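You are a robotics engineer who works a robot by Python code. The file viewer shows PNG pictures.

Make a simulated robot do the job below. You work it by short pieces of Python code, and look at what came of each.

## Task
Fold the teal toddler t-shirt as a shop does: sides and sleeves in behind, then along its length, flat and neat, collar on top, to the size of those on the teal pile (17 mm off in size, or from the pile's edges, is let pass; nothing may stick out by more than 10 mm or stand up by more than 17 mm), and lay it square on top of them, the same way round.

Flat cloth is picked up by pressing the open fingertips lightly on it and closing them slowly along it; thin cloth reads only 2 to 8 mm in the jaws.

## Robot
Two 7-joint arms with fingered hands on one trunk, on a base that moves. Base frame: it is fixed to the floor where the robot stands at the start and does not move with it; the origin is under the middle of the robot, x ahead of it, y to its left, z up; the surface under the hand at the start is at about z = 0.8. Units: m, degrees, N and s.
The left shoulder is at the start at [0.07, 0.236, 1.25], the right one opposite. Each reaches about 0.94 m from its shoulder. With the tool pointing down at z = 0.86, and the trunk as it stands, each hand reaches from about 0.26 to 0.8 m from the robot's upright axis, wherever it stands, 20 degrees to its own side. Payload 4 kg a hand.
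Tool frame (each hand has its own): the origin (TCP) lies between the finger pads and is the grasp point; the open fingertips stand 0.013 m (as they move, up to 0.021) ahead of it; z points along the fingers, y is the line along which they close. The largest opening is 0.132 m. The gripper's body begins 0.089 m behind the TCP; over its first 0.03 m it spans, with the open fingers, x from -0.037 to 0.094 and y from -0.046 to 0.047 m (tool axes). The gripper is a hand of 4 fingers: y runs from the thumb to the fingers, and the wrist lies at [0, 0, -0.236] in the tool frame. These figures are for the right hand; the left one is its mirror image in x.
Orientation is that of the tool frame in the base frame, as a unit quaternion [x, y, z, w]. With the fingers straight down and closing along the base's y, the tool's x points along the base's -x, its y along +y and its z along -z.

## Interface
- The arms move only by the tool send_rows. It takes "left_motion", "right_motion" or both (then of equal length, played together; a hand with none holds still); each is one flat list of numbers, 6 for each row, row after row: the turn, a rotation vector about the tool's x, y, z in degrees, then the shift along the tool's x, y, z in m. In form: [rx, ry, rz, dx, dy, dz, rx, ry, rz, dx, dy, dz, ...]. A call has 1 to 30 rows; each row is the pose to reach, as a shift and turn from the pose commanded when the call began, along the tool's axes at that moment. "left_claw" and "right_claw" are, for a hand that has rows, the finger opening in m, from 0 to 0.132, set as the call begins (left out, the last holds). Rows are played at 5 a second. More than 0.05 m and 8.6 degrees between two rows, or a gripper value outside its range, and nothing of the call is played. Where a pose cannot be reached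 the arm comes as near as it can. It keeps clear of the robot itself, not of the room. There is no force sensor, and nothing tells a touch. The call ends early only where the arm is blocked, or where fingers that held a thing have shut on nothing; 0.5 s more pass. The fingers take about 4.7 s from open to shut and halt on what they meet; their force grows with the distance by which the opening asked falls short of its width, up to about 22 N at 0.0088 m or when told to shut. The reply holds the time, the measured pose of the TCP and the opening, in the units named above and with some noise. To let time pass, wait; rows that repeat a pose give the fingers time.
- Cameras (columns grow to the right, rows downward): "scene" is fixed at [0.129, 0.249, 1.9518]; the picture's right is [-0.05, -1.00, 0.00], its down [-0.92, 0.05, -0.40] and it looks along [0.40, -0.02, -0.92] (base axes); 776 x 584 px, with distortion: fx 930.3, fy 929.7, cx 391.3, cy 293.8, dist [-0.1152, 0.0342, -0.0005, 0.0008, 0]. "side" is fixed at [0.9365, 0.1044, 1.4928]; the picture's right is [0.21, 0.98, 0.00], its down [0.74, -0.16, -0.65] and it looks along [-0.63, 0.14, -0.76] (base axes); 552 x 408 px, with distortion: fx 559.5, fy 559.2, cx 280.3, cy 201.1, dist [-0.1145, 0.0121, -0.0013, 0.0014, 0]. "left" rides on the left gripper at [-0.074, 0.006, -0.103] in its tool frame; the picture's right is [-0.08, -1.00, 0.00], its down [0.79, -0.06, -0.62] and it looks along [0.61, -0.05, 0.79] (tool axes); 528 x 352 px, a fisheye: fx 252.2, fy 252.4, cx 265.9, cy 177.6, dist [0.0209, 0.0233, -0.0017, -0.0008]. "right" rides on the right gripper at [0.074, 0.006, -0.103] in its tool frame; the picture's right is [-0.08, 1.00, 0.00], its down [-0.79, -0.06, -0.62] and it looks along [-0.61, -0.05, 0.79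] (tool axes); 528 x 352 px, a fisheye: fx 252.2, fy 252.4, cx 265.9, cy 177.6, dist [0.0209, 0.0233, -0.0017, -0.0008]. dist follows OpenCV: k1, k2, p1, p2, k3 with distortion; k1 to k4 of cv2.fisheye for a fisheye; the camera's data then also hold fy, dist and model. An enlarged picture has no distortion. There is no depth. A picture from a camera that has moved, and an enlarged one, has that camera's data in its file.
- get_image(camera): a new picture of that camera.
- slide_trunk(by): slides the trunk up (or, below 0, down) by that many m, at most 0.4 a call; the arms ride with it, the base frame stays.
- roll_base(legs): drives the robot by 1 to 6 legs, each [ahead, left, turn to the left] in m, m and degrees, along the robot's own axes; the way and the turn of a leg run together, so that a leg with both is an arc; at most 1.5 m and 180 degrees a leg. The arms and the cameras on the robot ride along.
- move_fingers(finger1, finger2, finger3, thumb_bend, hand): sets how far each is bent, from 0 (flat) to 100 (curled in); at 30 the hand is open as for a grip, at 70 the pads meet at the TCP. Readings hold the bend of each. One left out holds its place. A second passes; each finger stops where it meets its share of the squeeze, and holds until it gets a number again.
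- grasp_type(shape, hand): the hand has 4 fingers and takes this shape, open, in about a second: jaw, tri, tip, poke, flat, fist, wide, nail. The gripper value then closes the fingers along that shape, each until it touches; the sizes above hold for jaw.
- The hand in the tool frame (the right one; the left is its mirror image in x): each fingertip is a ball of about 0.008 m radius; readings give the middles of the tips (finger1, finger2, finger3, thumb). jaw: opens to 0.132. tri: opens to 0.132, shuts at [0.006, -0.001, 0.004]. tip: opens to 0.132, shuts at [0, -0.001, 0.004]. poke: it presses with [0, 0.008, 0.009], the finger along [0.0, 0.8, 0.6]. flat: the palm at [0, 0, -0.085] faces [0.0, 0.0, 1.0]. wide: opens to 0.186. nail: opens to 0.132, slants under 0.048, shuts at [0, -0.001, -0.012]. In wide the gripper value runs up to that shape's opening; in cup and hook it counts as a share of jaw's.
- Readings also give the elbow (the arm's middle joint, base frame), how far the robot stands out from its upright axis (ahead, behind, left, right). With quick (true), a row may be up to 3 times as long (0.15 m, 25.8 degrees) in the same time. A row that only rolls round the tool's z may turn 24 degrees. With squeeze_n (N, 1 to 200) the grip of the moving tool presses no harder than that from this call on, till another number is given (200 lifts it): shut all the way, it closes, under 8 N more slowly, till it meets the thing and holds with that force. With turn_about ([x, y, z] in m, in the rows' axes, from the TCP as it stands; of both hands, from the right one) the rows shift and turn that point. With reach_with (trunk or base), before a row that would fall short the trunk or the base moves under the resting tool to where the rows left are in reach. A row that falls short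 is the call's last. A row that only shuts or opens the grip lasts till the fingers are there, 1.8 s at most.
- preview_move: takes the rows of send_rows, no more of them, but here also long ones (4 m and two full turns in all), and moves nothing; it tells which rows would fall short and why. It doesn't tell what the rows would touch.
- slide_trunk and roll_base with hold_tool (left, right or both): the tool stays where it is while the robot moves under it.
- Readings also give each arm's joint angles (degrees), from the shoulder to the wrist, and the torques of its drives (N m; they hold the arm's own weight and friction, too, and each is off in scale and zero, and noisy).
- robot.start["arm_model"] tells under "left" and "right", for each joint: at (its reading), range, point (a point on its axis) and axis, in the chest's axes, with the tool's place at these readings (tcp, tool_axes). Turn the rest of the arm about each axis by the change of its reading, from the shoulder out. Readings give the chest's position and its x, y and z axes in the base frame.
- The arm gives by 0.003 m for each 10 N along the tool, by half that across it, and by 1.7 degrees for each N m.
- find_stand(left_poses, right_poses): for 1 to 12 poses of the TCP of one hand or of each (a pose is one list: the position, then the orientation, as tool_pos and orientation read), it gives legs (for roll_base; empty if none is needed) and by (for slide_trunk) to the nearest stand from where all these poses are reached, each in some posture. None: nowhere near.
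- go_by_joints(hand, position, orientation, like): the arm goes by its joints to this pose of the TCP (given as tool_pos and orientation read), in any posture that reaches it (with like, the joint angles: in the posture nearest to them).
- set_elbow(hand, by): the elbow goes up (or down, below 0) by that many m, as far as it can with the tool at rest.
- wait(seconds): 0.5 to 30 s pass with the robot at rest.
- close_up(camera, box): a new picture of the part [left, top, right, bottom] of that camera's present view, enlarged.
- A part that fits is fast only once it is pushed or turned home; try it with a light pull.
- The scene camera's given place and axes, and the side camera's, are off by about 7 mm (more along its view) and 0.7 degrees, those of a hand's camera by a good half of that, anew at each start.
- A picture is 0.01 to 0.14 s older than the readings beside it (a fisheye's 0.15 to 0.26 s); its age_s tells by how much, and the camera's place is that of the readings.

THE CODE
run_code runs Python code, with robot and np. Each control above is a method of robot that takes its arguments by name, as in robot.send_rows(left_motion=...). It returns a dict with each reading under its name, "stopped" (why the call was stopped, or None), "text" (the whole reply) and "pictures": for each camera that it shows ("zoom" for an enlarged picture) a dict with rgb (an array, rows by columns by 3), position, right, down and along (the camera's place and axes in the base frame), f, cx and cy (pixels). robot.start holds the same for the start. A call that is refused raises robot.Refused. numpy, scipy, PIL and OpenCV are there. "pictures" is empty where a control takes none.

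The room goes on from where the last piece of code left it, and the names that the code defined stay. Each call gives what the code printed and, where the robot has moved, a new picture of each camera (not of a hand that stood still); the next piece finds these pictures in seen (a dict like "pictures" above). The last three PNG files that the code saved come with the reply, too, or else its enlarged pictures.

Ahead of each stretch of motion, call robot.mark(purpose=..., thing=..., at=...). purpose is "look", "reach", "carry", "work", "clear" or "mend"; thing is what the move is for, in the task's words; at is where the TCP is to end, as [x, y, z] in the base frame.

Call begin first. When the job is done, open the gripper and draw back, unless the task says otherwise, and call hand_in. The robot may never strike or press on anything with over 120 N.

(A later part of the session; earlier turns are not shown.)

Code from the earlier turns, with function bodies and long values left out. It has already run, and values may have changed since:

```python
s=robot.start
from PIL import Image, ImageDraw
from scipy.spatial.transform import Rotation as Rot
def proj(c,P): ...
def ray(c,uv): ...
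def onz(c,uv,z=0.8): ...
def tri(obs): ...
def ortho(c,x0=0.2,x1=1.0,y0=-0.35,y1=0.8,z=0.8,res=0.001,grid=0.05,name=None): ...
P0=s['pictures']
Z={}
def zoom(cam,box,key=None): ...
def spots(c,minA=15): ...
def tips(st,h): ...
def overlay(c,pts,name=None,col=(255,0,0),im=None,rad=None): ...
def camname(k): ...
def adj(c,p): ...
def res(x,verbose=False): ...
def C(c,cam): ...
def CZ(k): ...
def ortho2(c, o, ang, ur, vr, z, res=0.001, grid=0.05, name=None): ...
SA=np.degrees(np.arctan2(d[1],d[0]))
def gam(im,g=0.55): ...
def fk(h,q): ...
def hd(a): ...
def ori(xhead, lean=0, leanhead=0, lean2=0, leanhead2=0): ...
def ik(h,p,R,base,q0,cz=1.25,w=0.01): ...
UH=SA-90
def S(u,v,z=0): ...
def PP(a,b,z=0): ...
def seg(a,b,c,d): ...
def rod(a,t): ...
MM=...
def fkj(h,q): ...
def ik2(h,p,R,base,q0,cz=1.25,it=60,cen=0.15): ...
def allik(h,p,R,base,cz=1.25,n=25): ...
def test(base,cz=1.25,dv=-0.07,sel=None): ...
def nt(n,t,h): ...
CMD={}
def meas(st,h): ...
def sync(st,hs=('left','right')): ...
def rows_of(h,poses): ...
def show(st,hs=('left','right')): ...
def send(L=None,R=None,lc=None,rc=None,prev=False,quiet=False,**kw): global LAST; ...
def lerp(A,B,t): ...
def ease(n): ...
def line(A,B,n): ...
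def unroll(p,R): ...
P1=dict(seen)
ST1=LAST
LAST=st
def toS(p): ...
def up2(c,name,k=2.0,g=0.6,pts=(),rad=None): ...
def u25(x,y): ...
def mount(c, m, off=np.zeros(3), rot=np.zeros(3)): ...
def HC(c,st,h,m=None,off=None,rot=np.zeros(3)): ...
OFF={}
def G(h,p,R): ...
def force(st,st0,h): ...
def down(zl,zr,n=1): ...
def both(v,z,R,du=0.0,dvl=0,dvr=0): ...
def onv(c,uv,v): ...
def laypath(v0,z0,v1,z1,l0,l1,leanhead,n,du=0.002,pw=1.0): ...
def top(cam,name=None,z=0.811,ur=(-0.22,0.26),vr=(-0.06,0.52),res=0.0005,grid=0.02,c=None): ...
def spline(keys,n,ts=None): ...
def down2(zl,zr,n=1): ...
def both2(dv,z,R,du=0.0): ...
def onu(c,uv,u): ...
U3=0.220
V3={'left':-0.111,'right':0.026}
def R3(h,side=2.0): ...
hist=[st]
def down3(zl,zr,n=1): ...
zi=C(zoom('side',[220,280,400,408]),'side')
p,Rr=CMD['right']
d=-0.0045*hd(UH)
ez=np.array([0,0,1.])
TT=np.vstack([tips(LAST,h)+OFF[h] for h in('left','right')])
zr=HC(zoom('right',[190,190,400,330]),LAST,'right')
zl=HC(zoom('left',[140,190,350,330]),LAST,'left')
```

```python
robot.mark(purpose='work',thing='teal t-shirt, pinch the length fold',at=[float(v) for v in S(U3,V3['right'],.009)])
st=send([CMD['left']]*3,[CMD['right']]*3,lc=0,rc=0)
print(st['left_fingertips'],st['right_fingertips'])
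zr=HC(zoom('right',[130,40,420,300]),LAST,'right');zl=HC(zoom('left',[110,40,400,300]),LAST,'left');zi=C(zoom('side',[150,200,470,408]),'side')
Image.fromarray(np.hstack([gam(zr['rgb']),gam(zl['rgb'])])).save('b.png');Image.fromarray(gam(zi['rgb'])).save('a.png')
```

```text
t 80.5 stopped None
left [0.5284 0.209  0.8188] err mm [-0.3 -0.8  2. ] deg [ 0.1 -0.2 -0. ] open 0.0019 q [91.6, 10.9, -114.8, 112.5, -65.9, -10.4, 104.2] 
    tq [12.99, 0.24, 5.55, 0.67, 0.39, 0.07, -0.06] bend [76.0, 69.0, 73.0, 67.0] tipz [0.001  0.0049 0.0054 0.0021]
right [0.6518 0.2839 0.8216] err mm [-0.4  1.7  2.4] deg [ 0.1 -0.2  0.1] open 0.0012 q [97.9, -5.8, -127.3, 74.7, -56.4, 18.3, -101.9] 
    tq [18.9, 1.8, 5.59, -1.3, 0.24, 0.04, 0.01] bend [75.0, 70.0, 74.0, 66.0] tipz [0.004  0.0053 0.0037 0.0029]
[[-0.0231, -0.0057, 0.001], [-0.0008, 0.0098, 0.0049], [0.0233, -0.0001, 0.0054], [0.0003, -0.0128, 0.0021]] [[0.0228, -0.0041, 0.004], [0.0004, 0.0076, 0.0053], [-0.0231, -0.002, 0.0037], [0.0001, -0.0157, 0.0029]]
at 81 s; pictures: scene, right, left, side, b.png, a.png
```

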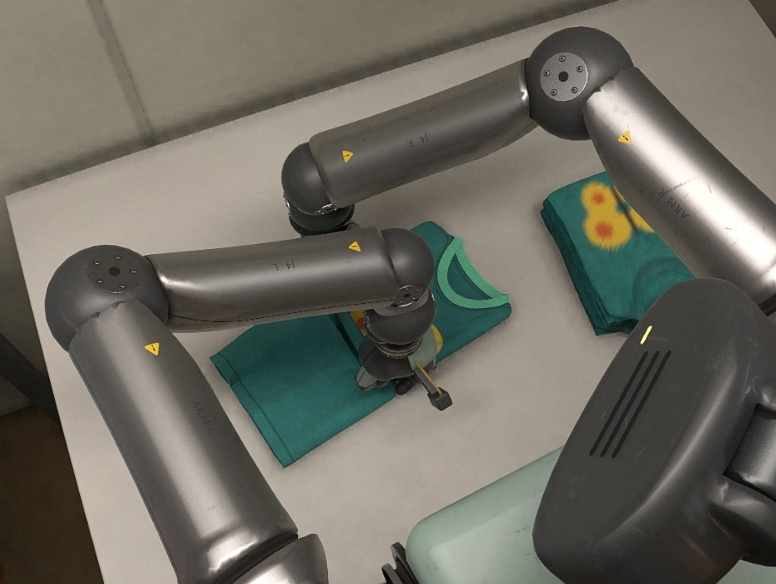

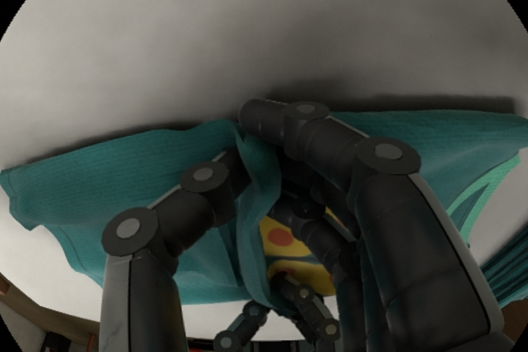

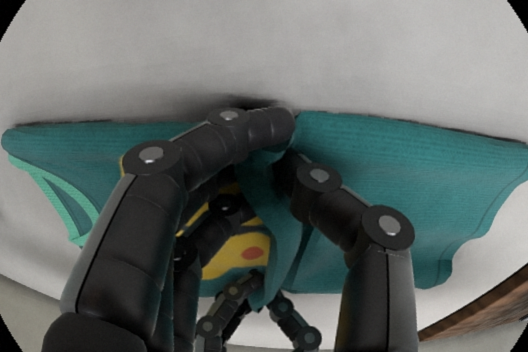

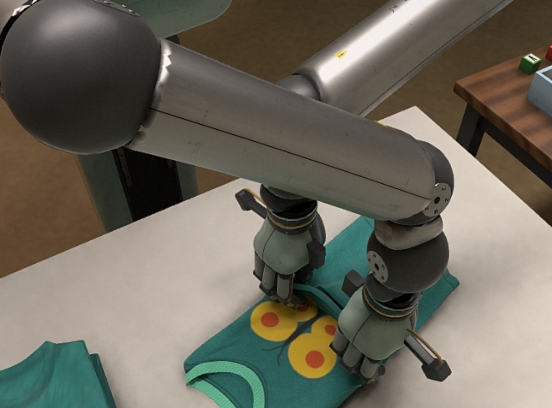

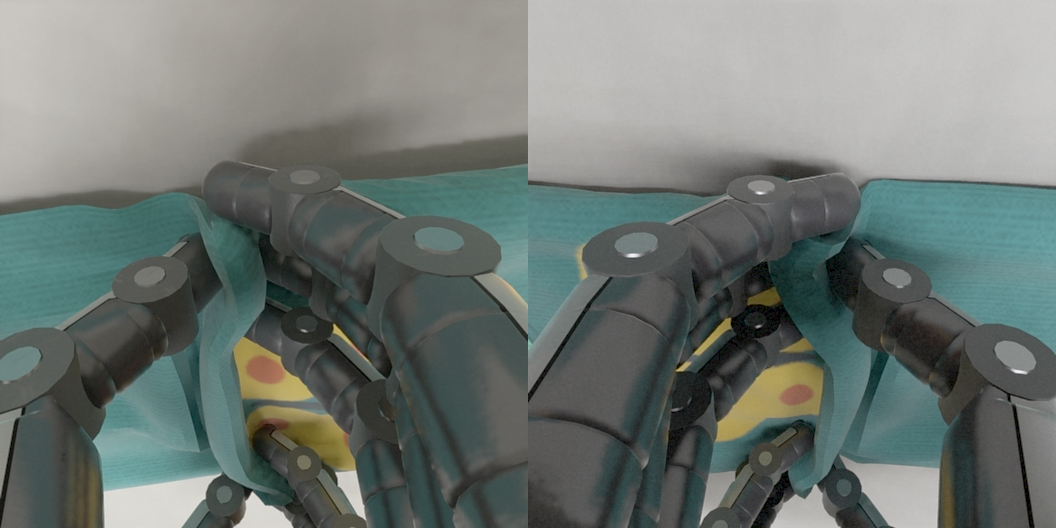

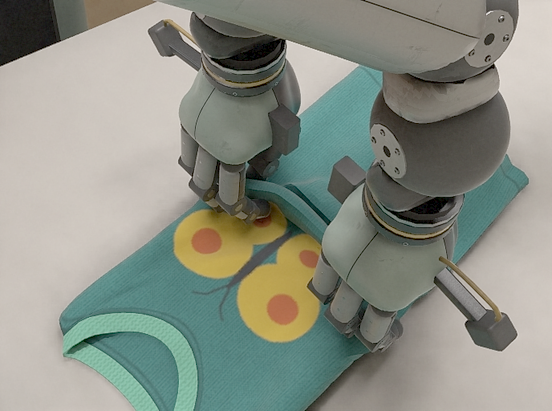

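```python
sp=spots(Z['sc_pileF'],100);rp=spots(Z['r_pile3'],30);print([a[0] for a in sp]);print([a[0] for a in rp])
cS=CZ('sc_pileF');cR=CZ('r_pile3')
for a in sp:
    best=min([tri([(cS,a[0]),(cR,b[0])]) for b in rp],key=lambda t:np.abs(t[1][0]).sum()+100*abs(t[0][2]-0.875)*10);print(best)
PA=17.0;PC=np.array([0.68,-0.12,0.875])
def toP(p): d=np.array(p)-PC;return np.array([d@hd(PA),d@hd(PA-90),d[2]])
h2=lambda x,y:((x+.5)/2-.5,(y+.5)/2-.5)
for n,a,b in [('top tipL',(396,510),h2(465,238)),('top tipR',(586,437),h2(148,390)),('top shoulder L',(301,487),h2(668,283)),('top shoulderR',(631,362),h2(99,522)),('far L',(127,163),h2(980,820)),('far R',(432,56),h2(530,965)),('2nd far L',(113,182),h2(991,782)),('3rd far L',(107,207),h2(991,745)),('top hem L',(296,510),h2(685,229)),('bot hem L',(262,543),h2(727,183)),('bot tipL',(362,546),h2(543,178)),('bot tipR',(545,481),h2(243,313))]:
    p,e=tri([(cS,a),(cR,b)]);print('%-15s'%n,toP(p),e)
ortho2(cS,PC,PA,(-0.15,0.15),(-0.15,0.15),0.875,res=0.0004,grid=0.02,name='a.png')
```

```text
[array([360.7, 131.4]), array([267.9, 165.9]), array([434.7, 197.9]), array([282.2, 253.3])]
[array([363.1, 346.8]), array([244.6, 389.8]), array([378.9, 409.5]), array([309.8, 433.6])]
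(array([ 0.7587, -0.1264,  0.8741]), [array([2.3, 0.6]), array([1.9, 0.4])])
(array([ 0.7442, -0.0788,  0.8705]), [array([ 2.5, -0.1]), array([ 2. , -0.1])])
(array([ 0.7166, -0.1541,  0.8788]), [array([1.8, 1.2]), array([1.7, 1. ])])
(array([ 0.6953, -0.0781,  0.8706]), [array([2.4, 0.1]), array([2. , 0.1])])
top tipL        [-0.1139 -0.0483  0.0035] [array([ 1.7, -2.4]), array([ 1.5, -2.5])]
top tipR        [-0.1099  0.0547 -0.0044] [array([-0.1, -0.4]), array([-0. , -0.2])]
top shoulder L  [-0.0809 -0.0745 -0.0237] [array([ 0.3, -0.2]), array([ 0.3, -0.1])]
top shoulderR   [-0.0857  0.0898  0.0017] [array([0.2, 1.9]), array([0.6, 1.8])]
far L           [ 0.1013 -0.0841 -0.0083] [array([ 1.4, -0.9]), array([ 1.1, -0.6])]
far R           [0.0992 0.0806 0.002 ] [array([1.6, 0.6]), array([1.3, 0.4])]
2nd far L       [ 0.1042 -0.0862 -0.0301] [array([ 2. , -1.4]), array([ 1.5, -1. ])]
3rd far L       [ 0.0985 -0.0889 -0.043 ] [array([ 3.6, -2.7]), array([ 2.6, -2. ])]
top hem L       [-0.0937 -0.088  -0.0122] [array([-3.1,  0.2]), array([-2.9,  0.3])]
bot hem L       [-0.0887 -0.088  -0.0654] [array([1.8, 0.1]), array([1.7, 0.2])]
bot tipL        [-0.1111 -0.0502 -0.0476] [array([ 1.7, -1.3]), array([ 1.5, -1.1])]
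bot tipR        [-0.1117  0.0469 -0.0458] [array([ 0.2, -1.2]), array([ 0.1, -1. ])]
at 81 s; pictures: a.png
```

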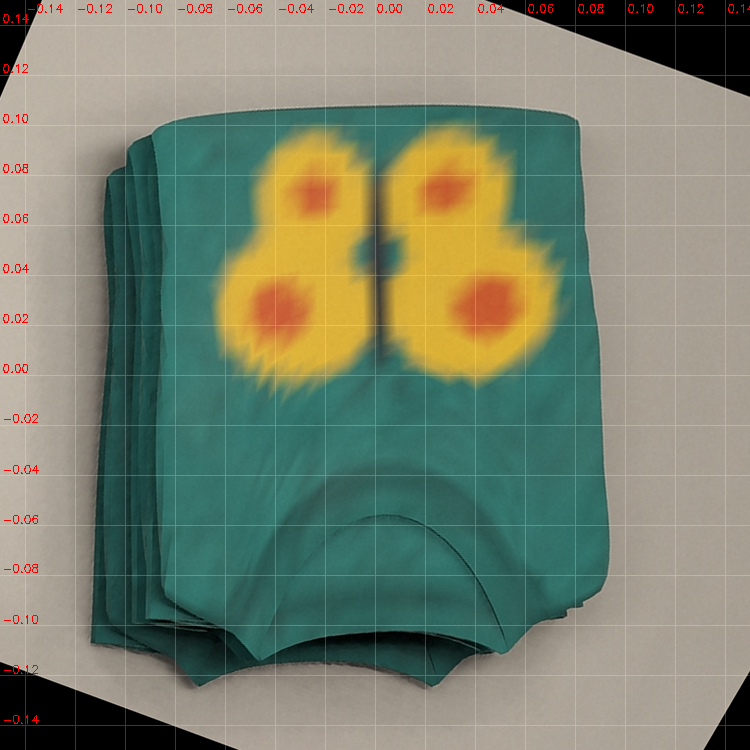

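```python
PA=17.8;PC=np.array([0.679,-0.1215,0.874]);BB={'left':-0.0655,'right':0.072}
def RP(h,lean,side=2.0): return ori(PA-90,lean,PA,side,PA+(90 if h=='left' else -90))
def marg(h,q): rg=MM[h]['rg'];return np.minimum(q-rg[:,0],rg[:,1]-q).min()
res_=[]
for n in(0.13,0.16,0.19):
  for t in(-0.20,-0.26,-0.32):
    for hh in(4,11,18):
        base=nt(n,t,hh);ql=np.array([125,25,-110,125,-62,25,15.]);qr=np.array([125,30,-112,125,-62,25,0.]);row=[];w=0
        for a,z,l in[(-0.15,0.235,5),(-0.13,0.185,25),(-0.02,0.11,25),(0.088,0.03,22)]:
            ql,e1,_,A=ik2('left',PP(a,BB['left'],z),RP('left',l),base,ql);qr,e2,_,B=ik2('right',PP(a,BB['right'],z),RP('right',l),base,qr)
            row.append((round(min(marg('left',ql),marg('right',qr))),round(max(e1,e2))))
        print(n,t,hh,row,np.round(ql),np.round(qr))
```

```text
0.13 -0.2 4 [(16, 0), (20, 0), (12, 0), (1, 32)] [ 102.    4. -132.   59.  -65.   52.  -21.] [  95.  -17. -146.   31.  -83.   67.  -65.]
0.13 -0.2 11 [(10, 0), (19, 0), (13, 0), (1, 0)] [ 100.  -11. -140.   47.  -62.   63.  -23.] [  97.   -6. -146.   39.  -78.   63.  -59.]
0.13 -0.2 18 [(5, 0), (17, 0), (13, 0), (1, 6)] [  97.  -22. -146.   36.  -61.   70.  -26.] [ 103.   10. -139.   59.  -71.   52.  -47.]
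0.13 -0.26 4 [(8, 0), (22, 0), (15, 0), (1, 32)] [ 103.   13. -131.   68.  -66.   47.  -23.] [  96.  -21. -146.   34.  -76.   69.  -54.]
0.13 -0.26 11 [(13, 0), (24, 0), (16, 0), (1, 1)] [ 102.   -0. -135.   57.  -66.   54.  -27.] [  97.  -12. -146.   39.  -75.   65.  -52.]
0.13 -0.26 18 [(7, 0), (22, 0), (16, 0), (2, 0)] [ 100.  -15. -145.   45.  -60.   67.  -28.] [ 103.    4. -138.   58.  -69.   54.  -40.]
0.13 -0.32 4 [(2, 0), (16, 0), (12, 0), (1, 16)] [ 105.   22. -131.   74.  -67.   44.  -27.] [ 101.  -22. -146.   43.  -58.   67.  -32.]
0.13 -0.32 11 [(7, 0), (22, 0), (19, 0), (1, 5)] [ 103.    9. -134.   64.  -67.   50.  -31.] [  97.  -18. -146.   36.  -73.   67.  -46.]
0.13 -0.32 18 [(11, 0), (26, 0), (19, 0), (7, 0)] [ 101.   -6. -140.   52.  -66.   59.  -35.] [ 102.   -3. -139.   54.  -67.   57.  -35.]
0.16 -0.2 4 [(10, 0), (22, 0), (15, 0), (1, 0)] [ 103.    9. -128.   70.  -63.   46.  -14.] [ 100.  -12. -146.   45.  -71.   63.  -53.]
0.16 -0.2 11 [(5, 0), (20, 0), (15, 0), (9, 0)] [ 102.   -4. -131.   59.  -64.   53.  -19.] [ 103.    3. -138.   60.  -69.   52.  -45.]
0.16 -0.2 18 [(1, 5), (16, 0), (15, 0), (5, 0)] [ 101.  -18. -140.   47.  -60.   64.  -21.] [ 105.   16. -135.   71.  -70.   45.  -40.]
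0.16 -0.26 4 [(4, 0), (17, 0), (18, 0), (1, 0)] [ 105.   18. -128.   78.  -64.   42.  -17.] [  99.  -19. -146.   41.  -72.   66.  -49.]
0.16 -0.26 11 [(7, 0), (23, 0), (19, 0), (10, 0)] [ 103.    5. -130.   69.  -64.   48.  -21.] [ 103.   -3. -137.   58.  -68.   54.  -39.]
0.16 -0.26 18 [(2, 0), (18, 0), (18, 0), (13, 0)] [ 102.   -8. -134.   57.  -65.   55.  -26.] [ 105.   10. -133.   70.  -67.   47.  -34.]
0.16 -0.32 4 [(1, 11), (11, 0), (17, 0), (1, 4)] [ 106.   26. -129.   83.  -66.   39.  -21.] [ 102.  -22. -146.   47.  -56.   67.  -30.]
0.16 -0.32 11 [(3, 0), (17, 0), (21, 0), (9, 0)] [ 105.   13. -130.   75.  -65.   44.  -24.] [ 102.  -11. -138.   54.  -65.   58.  -34.]
0.16 -0.32 18 [(7, 0), (22, 0), (21, 0), (14, 0)] [ 103.    1. -132.   64.  -66.   50.  -29.] [ 104.    3. -133.   66.  -66.   50.  -29.]
0.19 -0.2 4 [(5, 0), (20, 0), (18, 0), (10, 0)] [ 104.   12. -125.   79.  -62.   41.   -8.] [ 104.   -4. -137.   61.  -68.   53.  -44.]
0.19 -0.2 11 [(1, 5), (16, 0), (17, 0), (13, 0)] [ 103.   -0. -127.   70.  -62.   47.  -13.] [ 106.    9. -134.   72.  -68.   46.  -39.]
0.19 -0.2 18 [(1, 24), (10, 0), (16, 0), (10, 0)] [ 102.  -13. -130.   58.  -63.   53.  -18.] [ 107.   21. -132.   82.  -68.   40.  -35.]
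0.19 -0.26 4 [(1, 0), (12, 0), (21, 0), (11, 0)] [ 105.   21. -126.   86.  -63.   38.  -12.] [ 103.  -11. -136.   58.  -67.   55.  -38.]
0.19 -0.26 11 [(2, 0), (18, 0), (21, 0), (15, 0)] [ 105.    9. -127.   78.  -63.   43.  -15.] [ 105.    2. -132.   70.  -66.   48.  -33.]
0.19 -0.26 18 [(1, 13), (12, 0), (20, 0), (17, 0)] [ 103.   -3. -128.   68.  -64.   48.  -20.] [ 106.   15. -130.   80.  -66.   42.  -28.]
0.19 -0.32 4 [(1, 27), (5, 0), (20, 0), (5, 0)] [ 107.   29. -128.   92.  -65.   36.  -16.] [ 103.  -18. -137.   54.  -64.   59.  -32.]
0.19 -0.32 11 [(1, 9), (11, 0), (23, 0), (16, 0)] [ 106.   17. -128.   84.  -64.   40.  -19.] [ 104.   -5. -131.   66.  -65.   50.  -28.]
0.19 -0.32 18 [(2, 0), (16, 0), (23, 0), (18, 0)] [ 105.    5. -129.   75.  -64.   45.  -23.] [ 105.    7. -129.   76.  -64.   44.  -23.]
at 81 s; pictures: none, as the robot has not moved
```

```python
c=HC(P1['left'],ST1,'left')
for p in onz(c,[u25(352,585),u25(450,579),u25(540,575)],0): print('n %.3f t %.3f'%(p@hd(18),p@hd(108)))
c=HC(P0['left'],s,'left')
for p in onz(c,[(479,180),(492,130)],0): print('n %.3f t %.3f'%(p@hd(18),p@hd(108)))
base=nt(0.16,-0.29,18);print(base)
for a,z,l in[(-0.15,0.235,5),(-0.13,0.185,25),(0.088,0.03,22),(0.12,0.15,5)]:
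    q,e,_,B=ik2('right',PP(a,BB['right'],z),RP('right',l),base,[125,30,-112,125,-62,25,0.]);print(np.round(q),'elbow t %.3f z %.2f'%(B[3]@hd(108),B[3][2]))
```

```text
n -0.681 t -1.081
n -0.341 t -1.074
n -0.074 t -1.081
n -0.715 t -1.100
n -0.271 t -1.074
(np.float64(0.242), np.float64(-0.226), 18)
[ 142.   34. -107.  140.  -59.   41.   22.] elbow t -0.696 z 1.49
[ 130.   28. -119.  125.  -59.   49.    7.] elbow t -0.669 z 1.44
[ 104.    7. -133.   68.  -67.   48.  -31.] elbow t -0.544 z 1.32
[ 121.   14. -128.   85.  -64.   38.  -22.] elbow t -0.589 z 1.41
at 81 s; pictures: none, as the robot has not moved
```

```python
robot.mark(purpose='work',thing='teal t-shirt, lift at mid-length so that it folds in half',at=[float(v) for v in S(U3,V3['right'],.21)])
P3L,P3R=CMD['left'],CMD['right']
def up3(dz,dv=0): d=ez*dz+dv*hd(SA);return (P3L[0]+d,P3L[1]),(P3R[0]+d,P3R[1])
B=up3(0.105)
st=send(line(CMD['left'],B[0],14),line(CMD['right'],B[1],14))
print(st['left_fingertips'],st['right_fingertips'])
zr=HC(zoom('right',[110,20,440,300]),LAST,'right');zl=HC(zoom('left',[100,20,420,300]),LAST,'left');zi=C(zoom('side',[130,170,470,408]),'side')
Image.fromarray(np.hstack([gam(zr['rgb']),gam(zl['rgb'])])).save('b.png');Image.fromarray(gam(zi['rgb'])).save('a.png');Image.fromarray(gam(zoom('scene',[220,240,520,470])['rgb'])).save('c.png')
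```

```text
t 83.7 stopped None
left [0.5281 0.2089 0.9222] err mm [-0.6 -0.9  0.4] deg [ 0.1 -0.1 -0.1] open 0.0015 q [106.0, 12.7, -109.0, 120.8, -68.7, 3.1, 111.1] 
    tq [13.03, 0.98, 6.17, -1.49, 0.07, 0.14, -0.08] bend [76.0, 69.0, 73.0, 67.0] tipz [-0.0006  0.0049  0.004   0.0033]
right [0.6519 0.2828 0.9246] err mm [-0.3  0.6  0.4] deg [-0.  -0.3  0.1] open 0.0006 q [109.1, -2.4, -121.0, 81.6, -62.8, 24.7, -100.7] 
    tq [20.88, 3.86, 6.78, -2.8, 0.24, 0.03, 0.01] bend [76.0, 69.0, 74.0, 66.0] tipz [0.0033 0.0069 0.0043 0.0033]
[[-0.023, -0.0053, -0.0006], [-0.0008, 0.0098, 0.0049], [0.0233, -0.0007, 0.004], [-0.001, -0.012, 0.0033]] [[0.0232, -0.0059, 0.0033], [-0.0001, 0.0095, 0.0069], [-0.0227, -0.0029, 0.0043], [0.0006, -0.0144, 0.0033]]
at 84 s; pictures: scene, right, left, side, b.png, a.png, c.png
```

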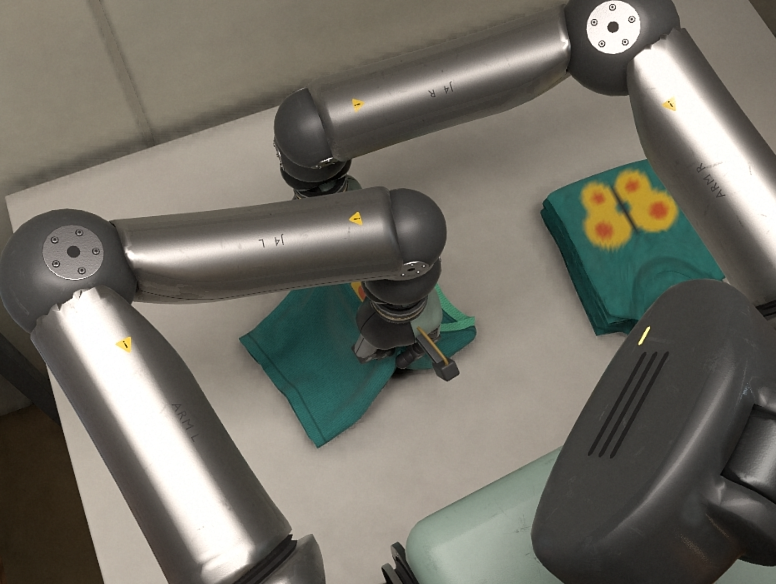

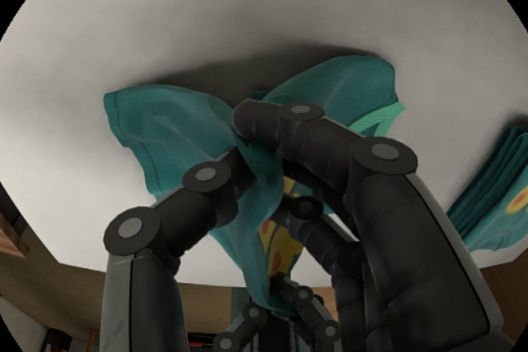

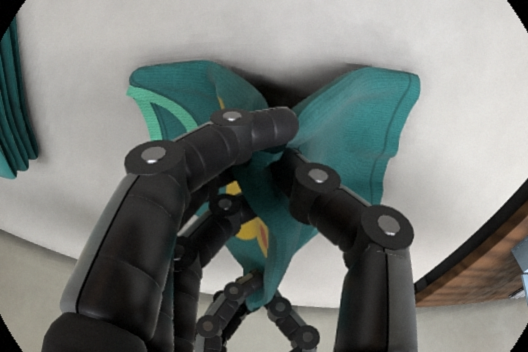

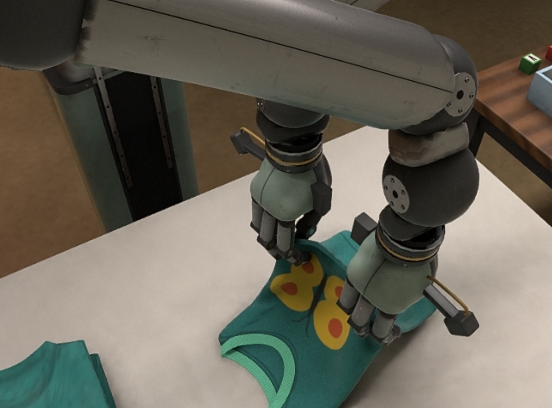

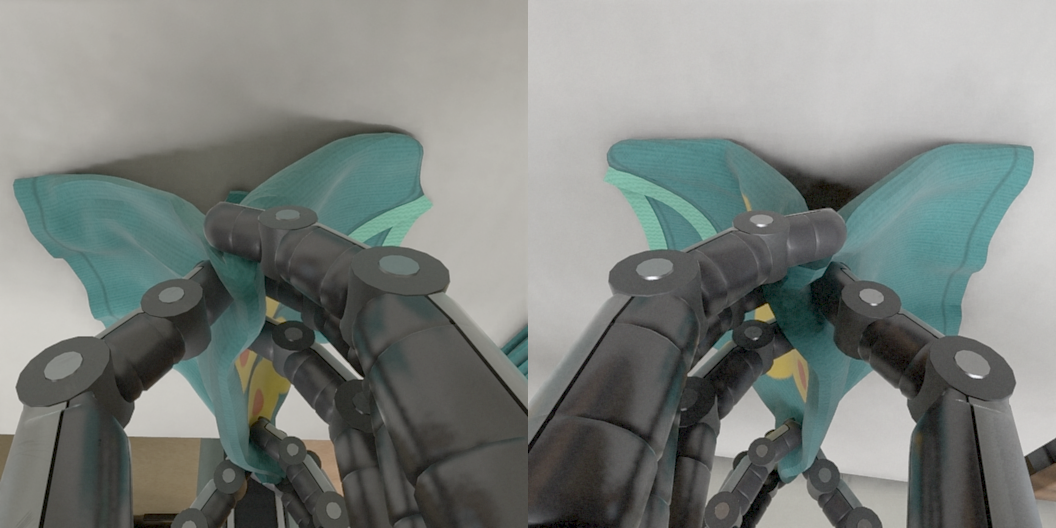

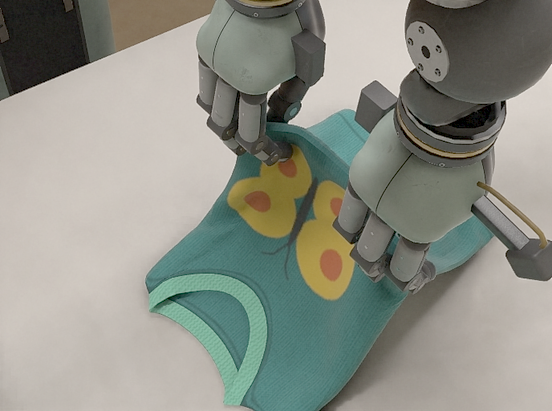

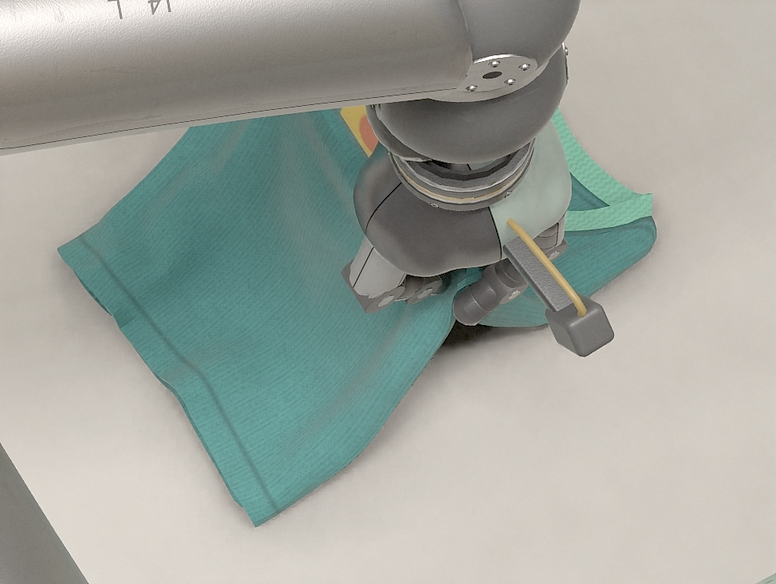

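```python
B=up3(0.225,-0.015)
L,R=line(CMD['left'],B[0],15),line(CMD['right'],B[1],15)
o=send(L,R,prev=True)
if 'every row is in reach' in o['text']:
    st=send(L,R)
    zr=HC(zoom('right',[130,20,420,300]),LAST,'right');zl=HC(zoom('left',[110,20,400,300]),LAST,'left');zi=C(zoom('side',[150,150,480,408]),'side')
    Image.fromarray(np.hstack([gam(zr['rgb']),gam(zl['rgb'])])).save('b.png');Image.fromarray(gam(zi['rgb'])).save('a.png');Image.fromarray(gam(zoom('scene',[260,220,520,450])['rgb'])).save('c.png')
```

```text
every row is in reach
left fingertips at the last pose, as now bent (base frame): [[0.492, 0.196, 1.041], [0.52, 0.193, 1.038], [0.535, 0.214, 1.039], [0.509, 0.212, 1.039]]
right fingertips at the last pose, as now bent (base frame): [[0.655, 0.292, 1.041], [0.642, 0.267, 1.039], [0.616, 0.267, 1.041], [0.631, 0.289, 1.041]]
t 87.3 stopped None
left [0.5147 0.2024 1.0427] err mm [-0.8 -0.2  0.9] deg [ 0.2 -0.1 -0.1] open 0.0012 q [121.0, 15.6, -99.8, 125.0, -71.4, 20.9, 115.2] 
    tq [11.93, 1.19, 5.67, -3.85, 0.13, 0.22, -0.1] bend [76.0, 69.0, 73.0, 67.0] tipz [-0.0006  0.0049  0.004   0.0033]
right [0.6381 0.2759 1.0446] err mm [-1.   0.9  0.4] deg [-0.1 -0.3  0.3] open 0.0006 q [121.3, 0.3, -114.4, 85.6, -70.4, 34.3, -101.1] 
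    tq [19.39, 4.6, 6.88, -4.03, 0.19, 0.04, -0.02] bend [76.0, 69.0, 74.0, 66.0] tipz [0.0032 0.0069 0.0043 0.0029]
at 88 s; pictures: scene, right, left, side, b.png, a.png, c.png
```

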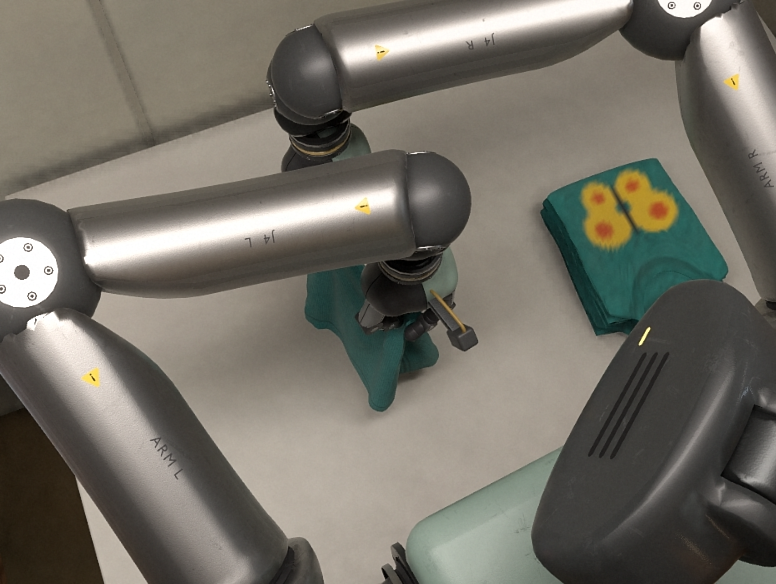

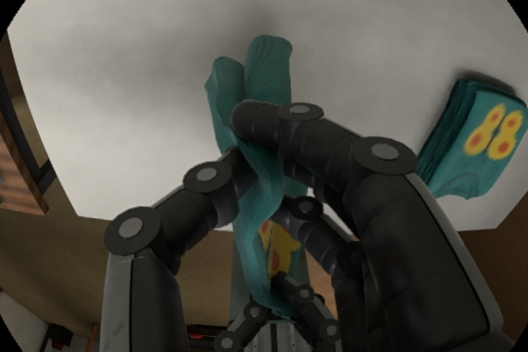

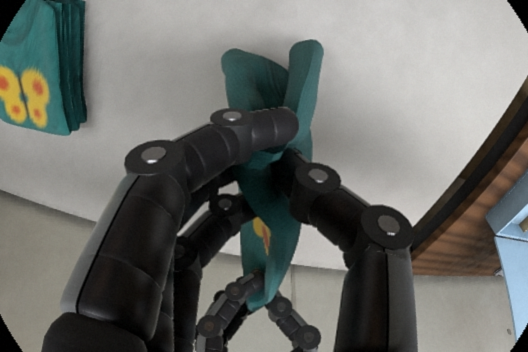

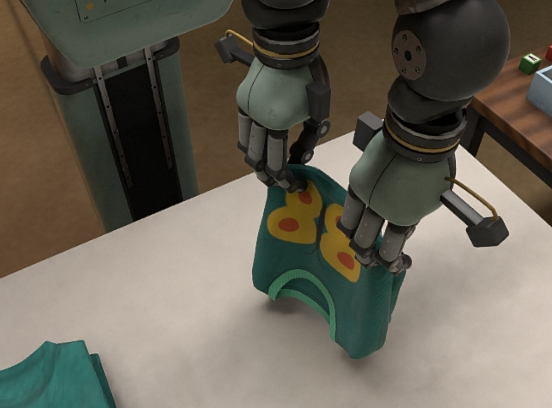

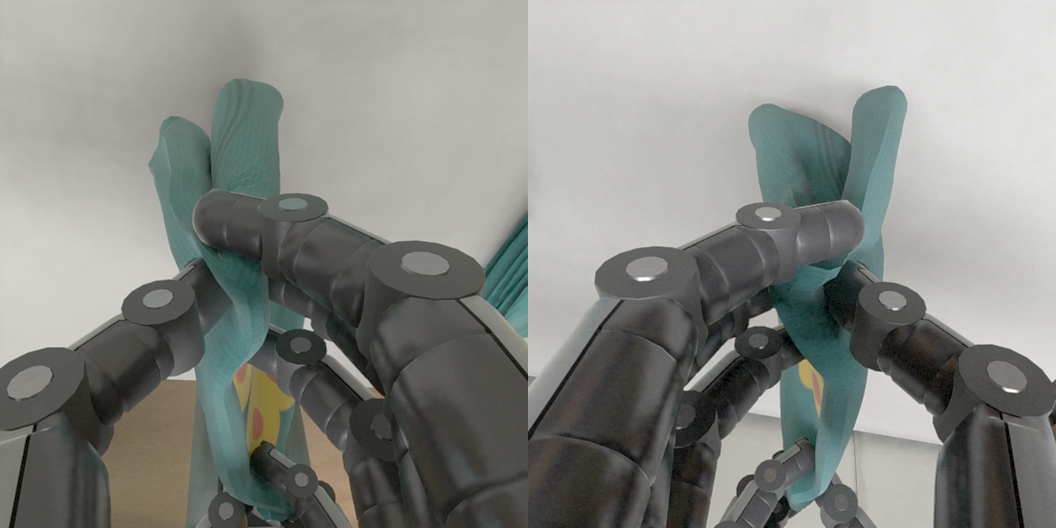

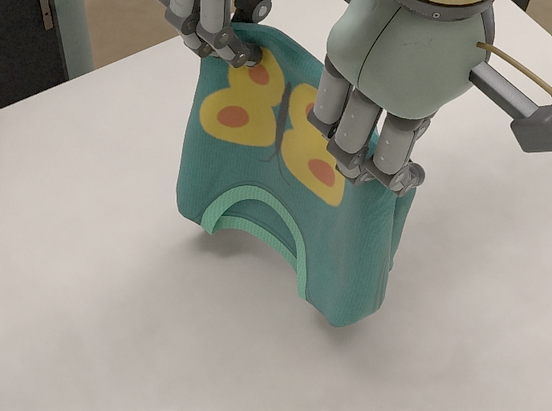

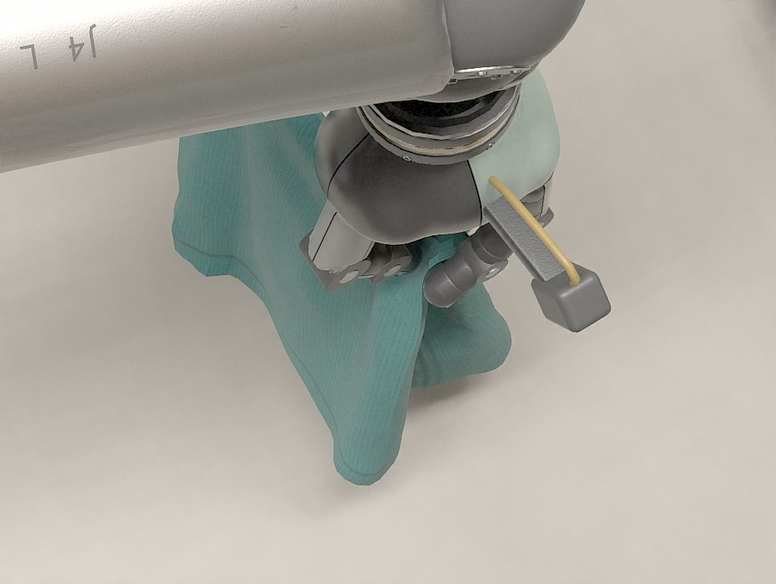

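```python
zs=C(zoom('scene',[260,220,520,450]),'scene')
for n,o in [('hem near',[(zs,(360,478)),(zl,(355,92))]),('shoulder near',[(zs,(503,358)),(zl,(236,110)),(zi,(183,212))]),('shoulder far',[(zi,(340,320)),(zr,(247,85))]),('hem far',[(zs,(205,268)),(zr,(174,122))])]:
    p,e=tri(o);print(n,toS(p),e)
print([toS(meas(LAST,h)[0]+OFF[h]) for h in('left','right')])
print('collar tips',onu(zi,[(212,234),(301,298)],0.25),onu(zi,[(212,234),(301,298)],0.235))
```

```text
hem near [ 0.1749 -0.1497  0.0317] [array([5.3, 4.5]), array([0.7, 5.3])]
shoulder near [ 0.2638 -0.1344  0.0418] [array([-2.6,  2.9]), array([-1.6,  1.8]), array([-1.1, -0.2])]
shoulder far [0.2294 0.0325 0.0397] [array([8.7, 6.1]), array([ 3.6, 12.6])]
hem far [ 0.1677  0.0085 -0.0086] [array([-8.6,  0.3]), array([5.1, 2.3])]
[array([ 0.2198, -0.1268,  0.2359]), array([0.2188, 0.0106, 0.2344])]
collar tips [[ 0.25   -0.1103  0.0204]
 [ 0.25   -0.0027  0.0612]] [[ 0.235  -0.1282 -0.0186]
 [ 0.235  -0.0142  0.0246]]
at 88 s; pictures: 176_zoom.png
```

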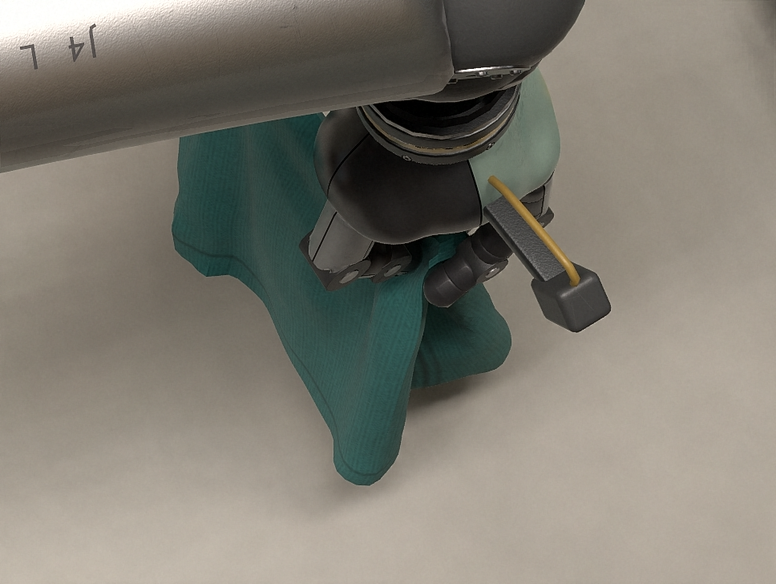

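```python
OFF_A=OFF['right'].copy();OFF_B=OFF['right']-0.0045*hd(UH)
pl=CMD['left'][0]+OFF['left'];pr=CMD['right'][0]+OFF['right'];c0=(pl+pr)/2
print(toS(pl),toS(pr),np.linalg.norm(pl-pr))
HW=np.linalg.norm((pl-pr)[:2])/2;print('yaw of pair',np.degrees(np.arctan2(*(pr-pl)[1::-1])))
def pair(c,xh,lean,offr,side=2.0):
    # c: true middle between the pinches; xh: heading from left to right hand; lean toward the thumbs' side
    a=(np.array(c)-HW*hd(xh)-OFF['left'],ori(xh,lean,xh+90,side,xh+180));b=(np.array(c)+HW*hd(xh)-offr,ori(xh,lean,xh+90,side,xh))
    return a,b
B0=LAST['robot x, y, heading'];B1=nt(0.15,-0.29,18);print(B0,B1)
BM=(BB['left']+BB['right'])/2
def back(p):
    q=Rot.from_euler('z',B0[2]-B1[2],degrees=True).apply(np.array(p)-[B1[0],B1[1],0]);return q+[B0[0],B0[1],0]
c1=back(PP(-0.172,BM,0.225));xh1=PA-90+B0[2]-B1[2];print(c0,c1,xh1)
L=[];R=[]
for t in ease(28):
    tt=t*t*(3-2*t)
    c=c0+(c1-c0)*np.array([tt,tt,min(1,t*1.4)]);a,b=pair(c,SA+(xh1-SA)*t,1.3+(22-1.3)*t,OFF_A+(OFF_B-OFF_A)*t);L.append(a);R.append(b)
o=send(L,R,prev=True)
ql=LAST['left_joint angles'];qr=LAST['right_joint angles']
for a,b in list(zip(L,R))[::3]:
    ql,e1,e2,A=ik2('left',*a,B0,ql);qr,e3,e4,Bq=ik2('right',*b,B0,qr);print(np.round(ql),np.round(qr),round(e1),round(e3),'clr %.3f'%seg(A[3],A[5],Bq[3],Bq[5]))
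print(np.round(rows_of('left',L[:1]),4),np.round(rows_of('right',R[:1]),4))
```

```text
[ 0.22  -0.126  0.235] [0.22  0.011 0.234] 0.13700364958642522
yaw of pair 28.610367972519892
[0.1737, 0.0355, 24.2] (np.float64(0.232), np.float64(-0.229), 18)
[0.5773 0.2359 1.0405] [0.4507 0.1177 1.099 ] -66.0
every row is in reach
left fingertips at the last pose, as now bent (base frame): [[0.416, 0.202, 1.097], [0.41, 0.174, 1.099], [0.429, 0.158, 1.097], [0.429, 0.183, 1.093]]
right fingertips at the last pose, as now bent (base frame): [[0.496, 0.039, 1.098], [0.471, 0.054, 1.101], [0.473, 0.08, 1.099], [0.492, 0.063, 1.095]]
[ 130.   15. -111.  125.  -59.   24.  113.] [ 126.   -3. -123.   85.  -61.   40.  -96.] 0 0 clr 0.131
[ 130.   18. -110.  127.  -59.   24.  105.] [ 127.   -2. -124.   86.  -61.   42.  -89.] 0 0 clr 0.139
[ 130.   22. -108.  129.  -58.   24.   95.] [ 130.   -1. -125.   90.  -61.   43.  -78.] 0 0 clr 0.148
[ 129.   26. -106.  132.  -58.   27.   85.] [ 133.    2. -125.   96.  -61.   45.  -65.] 0 0 clr 0.155
[ 128.   29. -103.  134.  -58.   30.   74.] [ 137.    6. -124.  104.  -60.   48.  -50.] 0 0 clr 0.157
[ 128.   31. -100.  135.  -58.   35.   63.] [ 140.   11. -123.  112.  -59.   50.  -34.] 0 0 clr 0.156
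[127.  30. -98. 134. -59.  40.  52.] [ 141.   17. -121.  119.  -58.   52.  -19.] 0 0 clr 0.155
[126.  28. -99. 131. -59.  44.  41.] [ 140.   23. -118.  125.  -58.   53.   -5.] 0 0 clr 0.154
[ 127.   25. -101.  128.  -59.   47.   30.] [ 138.   28. -115.  129.  -59.   53.    6.] 0 0 clr 0.154
[ 129.   22. -104.  125.  -59.   50.   22.] [ 137.   32. -113.  131.  -59.   53.   13.] 0 0 clr 0.153
[-0.4731 -0.049   1.8502 -0.0001 -0.0022 -0.0012] [-0.3429 -0.049   1.8786 -0.0003  0.0024 -0.0021]
at 88 s; pictures: scene, side
```

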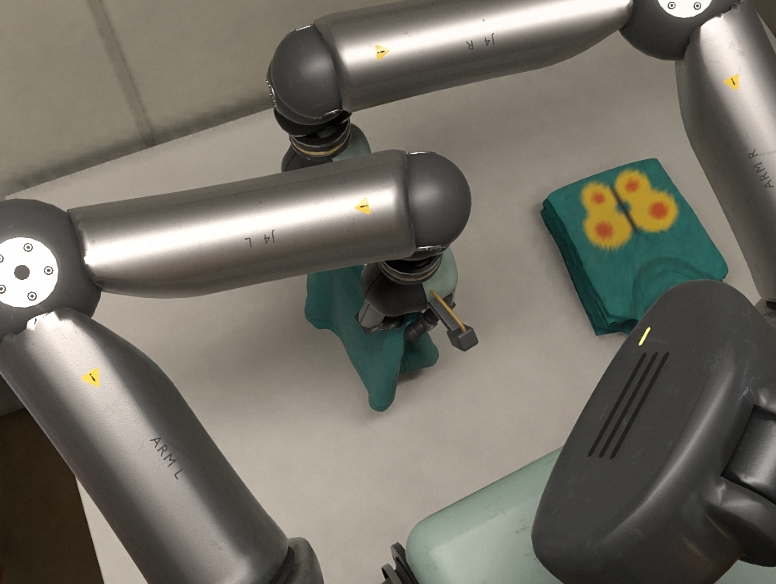

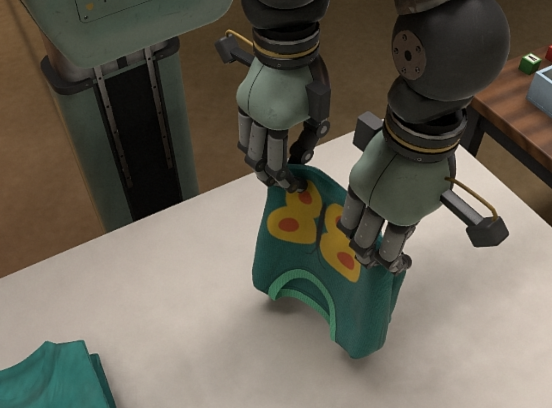

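```python
robot.mark(purpose='carry',thing='folded teal t-shirt, to the teal pile',at=[float(v) for v in R[-1][0]])
st=send(L,R);OFF['right']=OFF_B.copy()
print(st['left_fingertips'],st['right_fingertips'])
zr=HC(zoom('right',[130,20,420,300]),LAST,'right');zl=HC(zoom('left',[110,20,400,300]),LAST,'left');zi=C(zoom('side',[100,20,400,280]),'side')
Image.fromarray(np.hstack([gam(zr['rgb']),gam(zl['rgb'])])).save('b.png');Image.fromarray(gam(zi['rgb'])).save('a.png');zs=C(zoom('scene',[380,250,640,450]),'scene');Image.fromarray(gam(zs['rgb'])).save('c.png')
```

```text
t 94.4 stopped None
left [0.4205 0.1785 1.1002] err mm [-0.6 -1.3  0.4] deg [ 0.2 -0.   0.1] open 0.0 q [125.1, 22.7, -98.2, 126.5, -62.8, 49.2, 23.5] 
    tq [10.99, 1.08, 5.56, -4.04, 0.42, 0.55, -0.04] bend [77.0, 68.0, 73.0, 68.0] tipz [-0.0002  0.0061  0.0052  0.002 ]
right [0.4816 0.0579 1.1036] err mm [-0.7  0.4  0.4] deg [ 0.1  0.  -0. ] open 0.0003 q [131.1, 34.1, -105.1, 132.2, -65.1, 51.7, 13.9] 
    tq [13.39, -0.34, 6.29, -3.28, 0.33, 0.53, 0.04] bend [76.0, 68.0, 75.0, 67.0] tipz [0.0032 0.0068 0.0026 0.0017]
[[-0.0231, -0.0076, -0.0002], [-0.0003, 0.0106, 0.0061], [0.0224, -0.0018, 0.0052], [0.0, -0.01, 0.002]] [[0.0233, -0.0066, 0.0032], [-0.0001, 0.0106, 0.0068], [-0.0235, -0.0047, 0.0026], [0.0003, -0.0121, 0.0017]]
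at 95 s; pictures: scene, right, left, side, b.png, a.png, c.png
```

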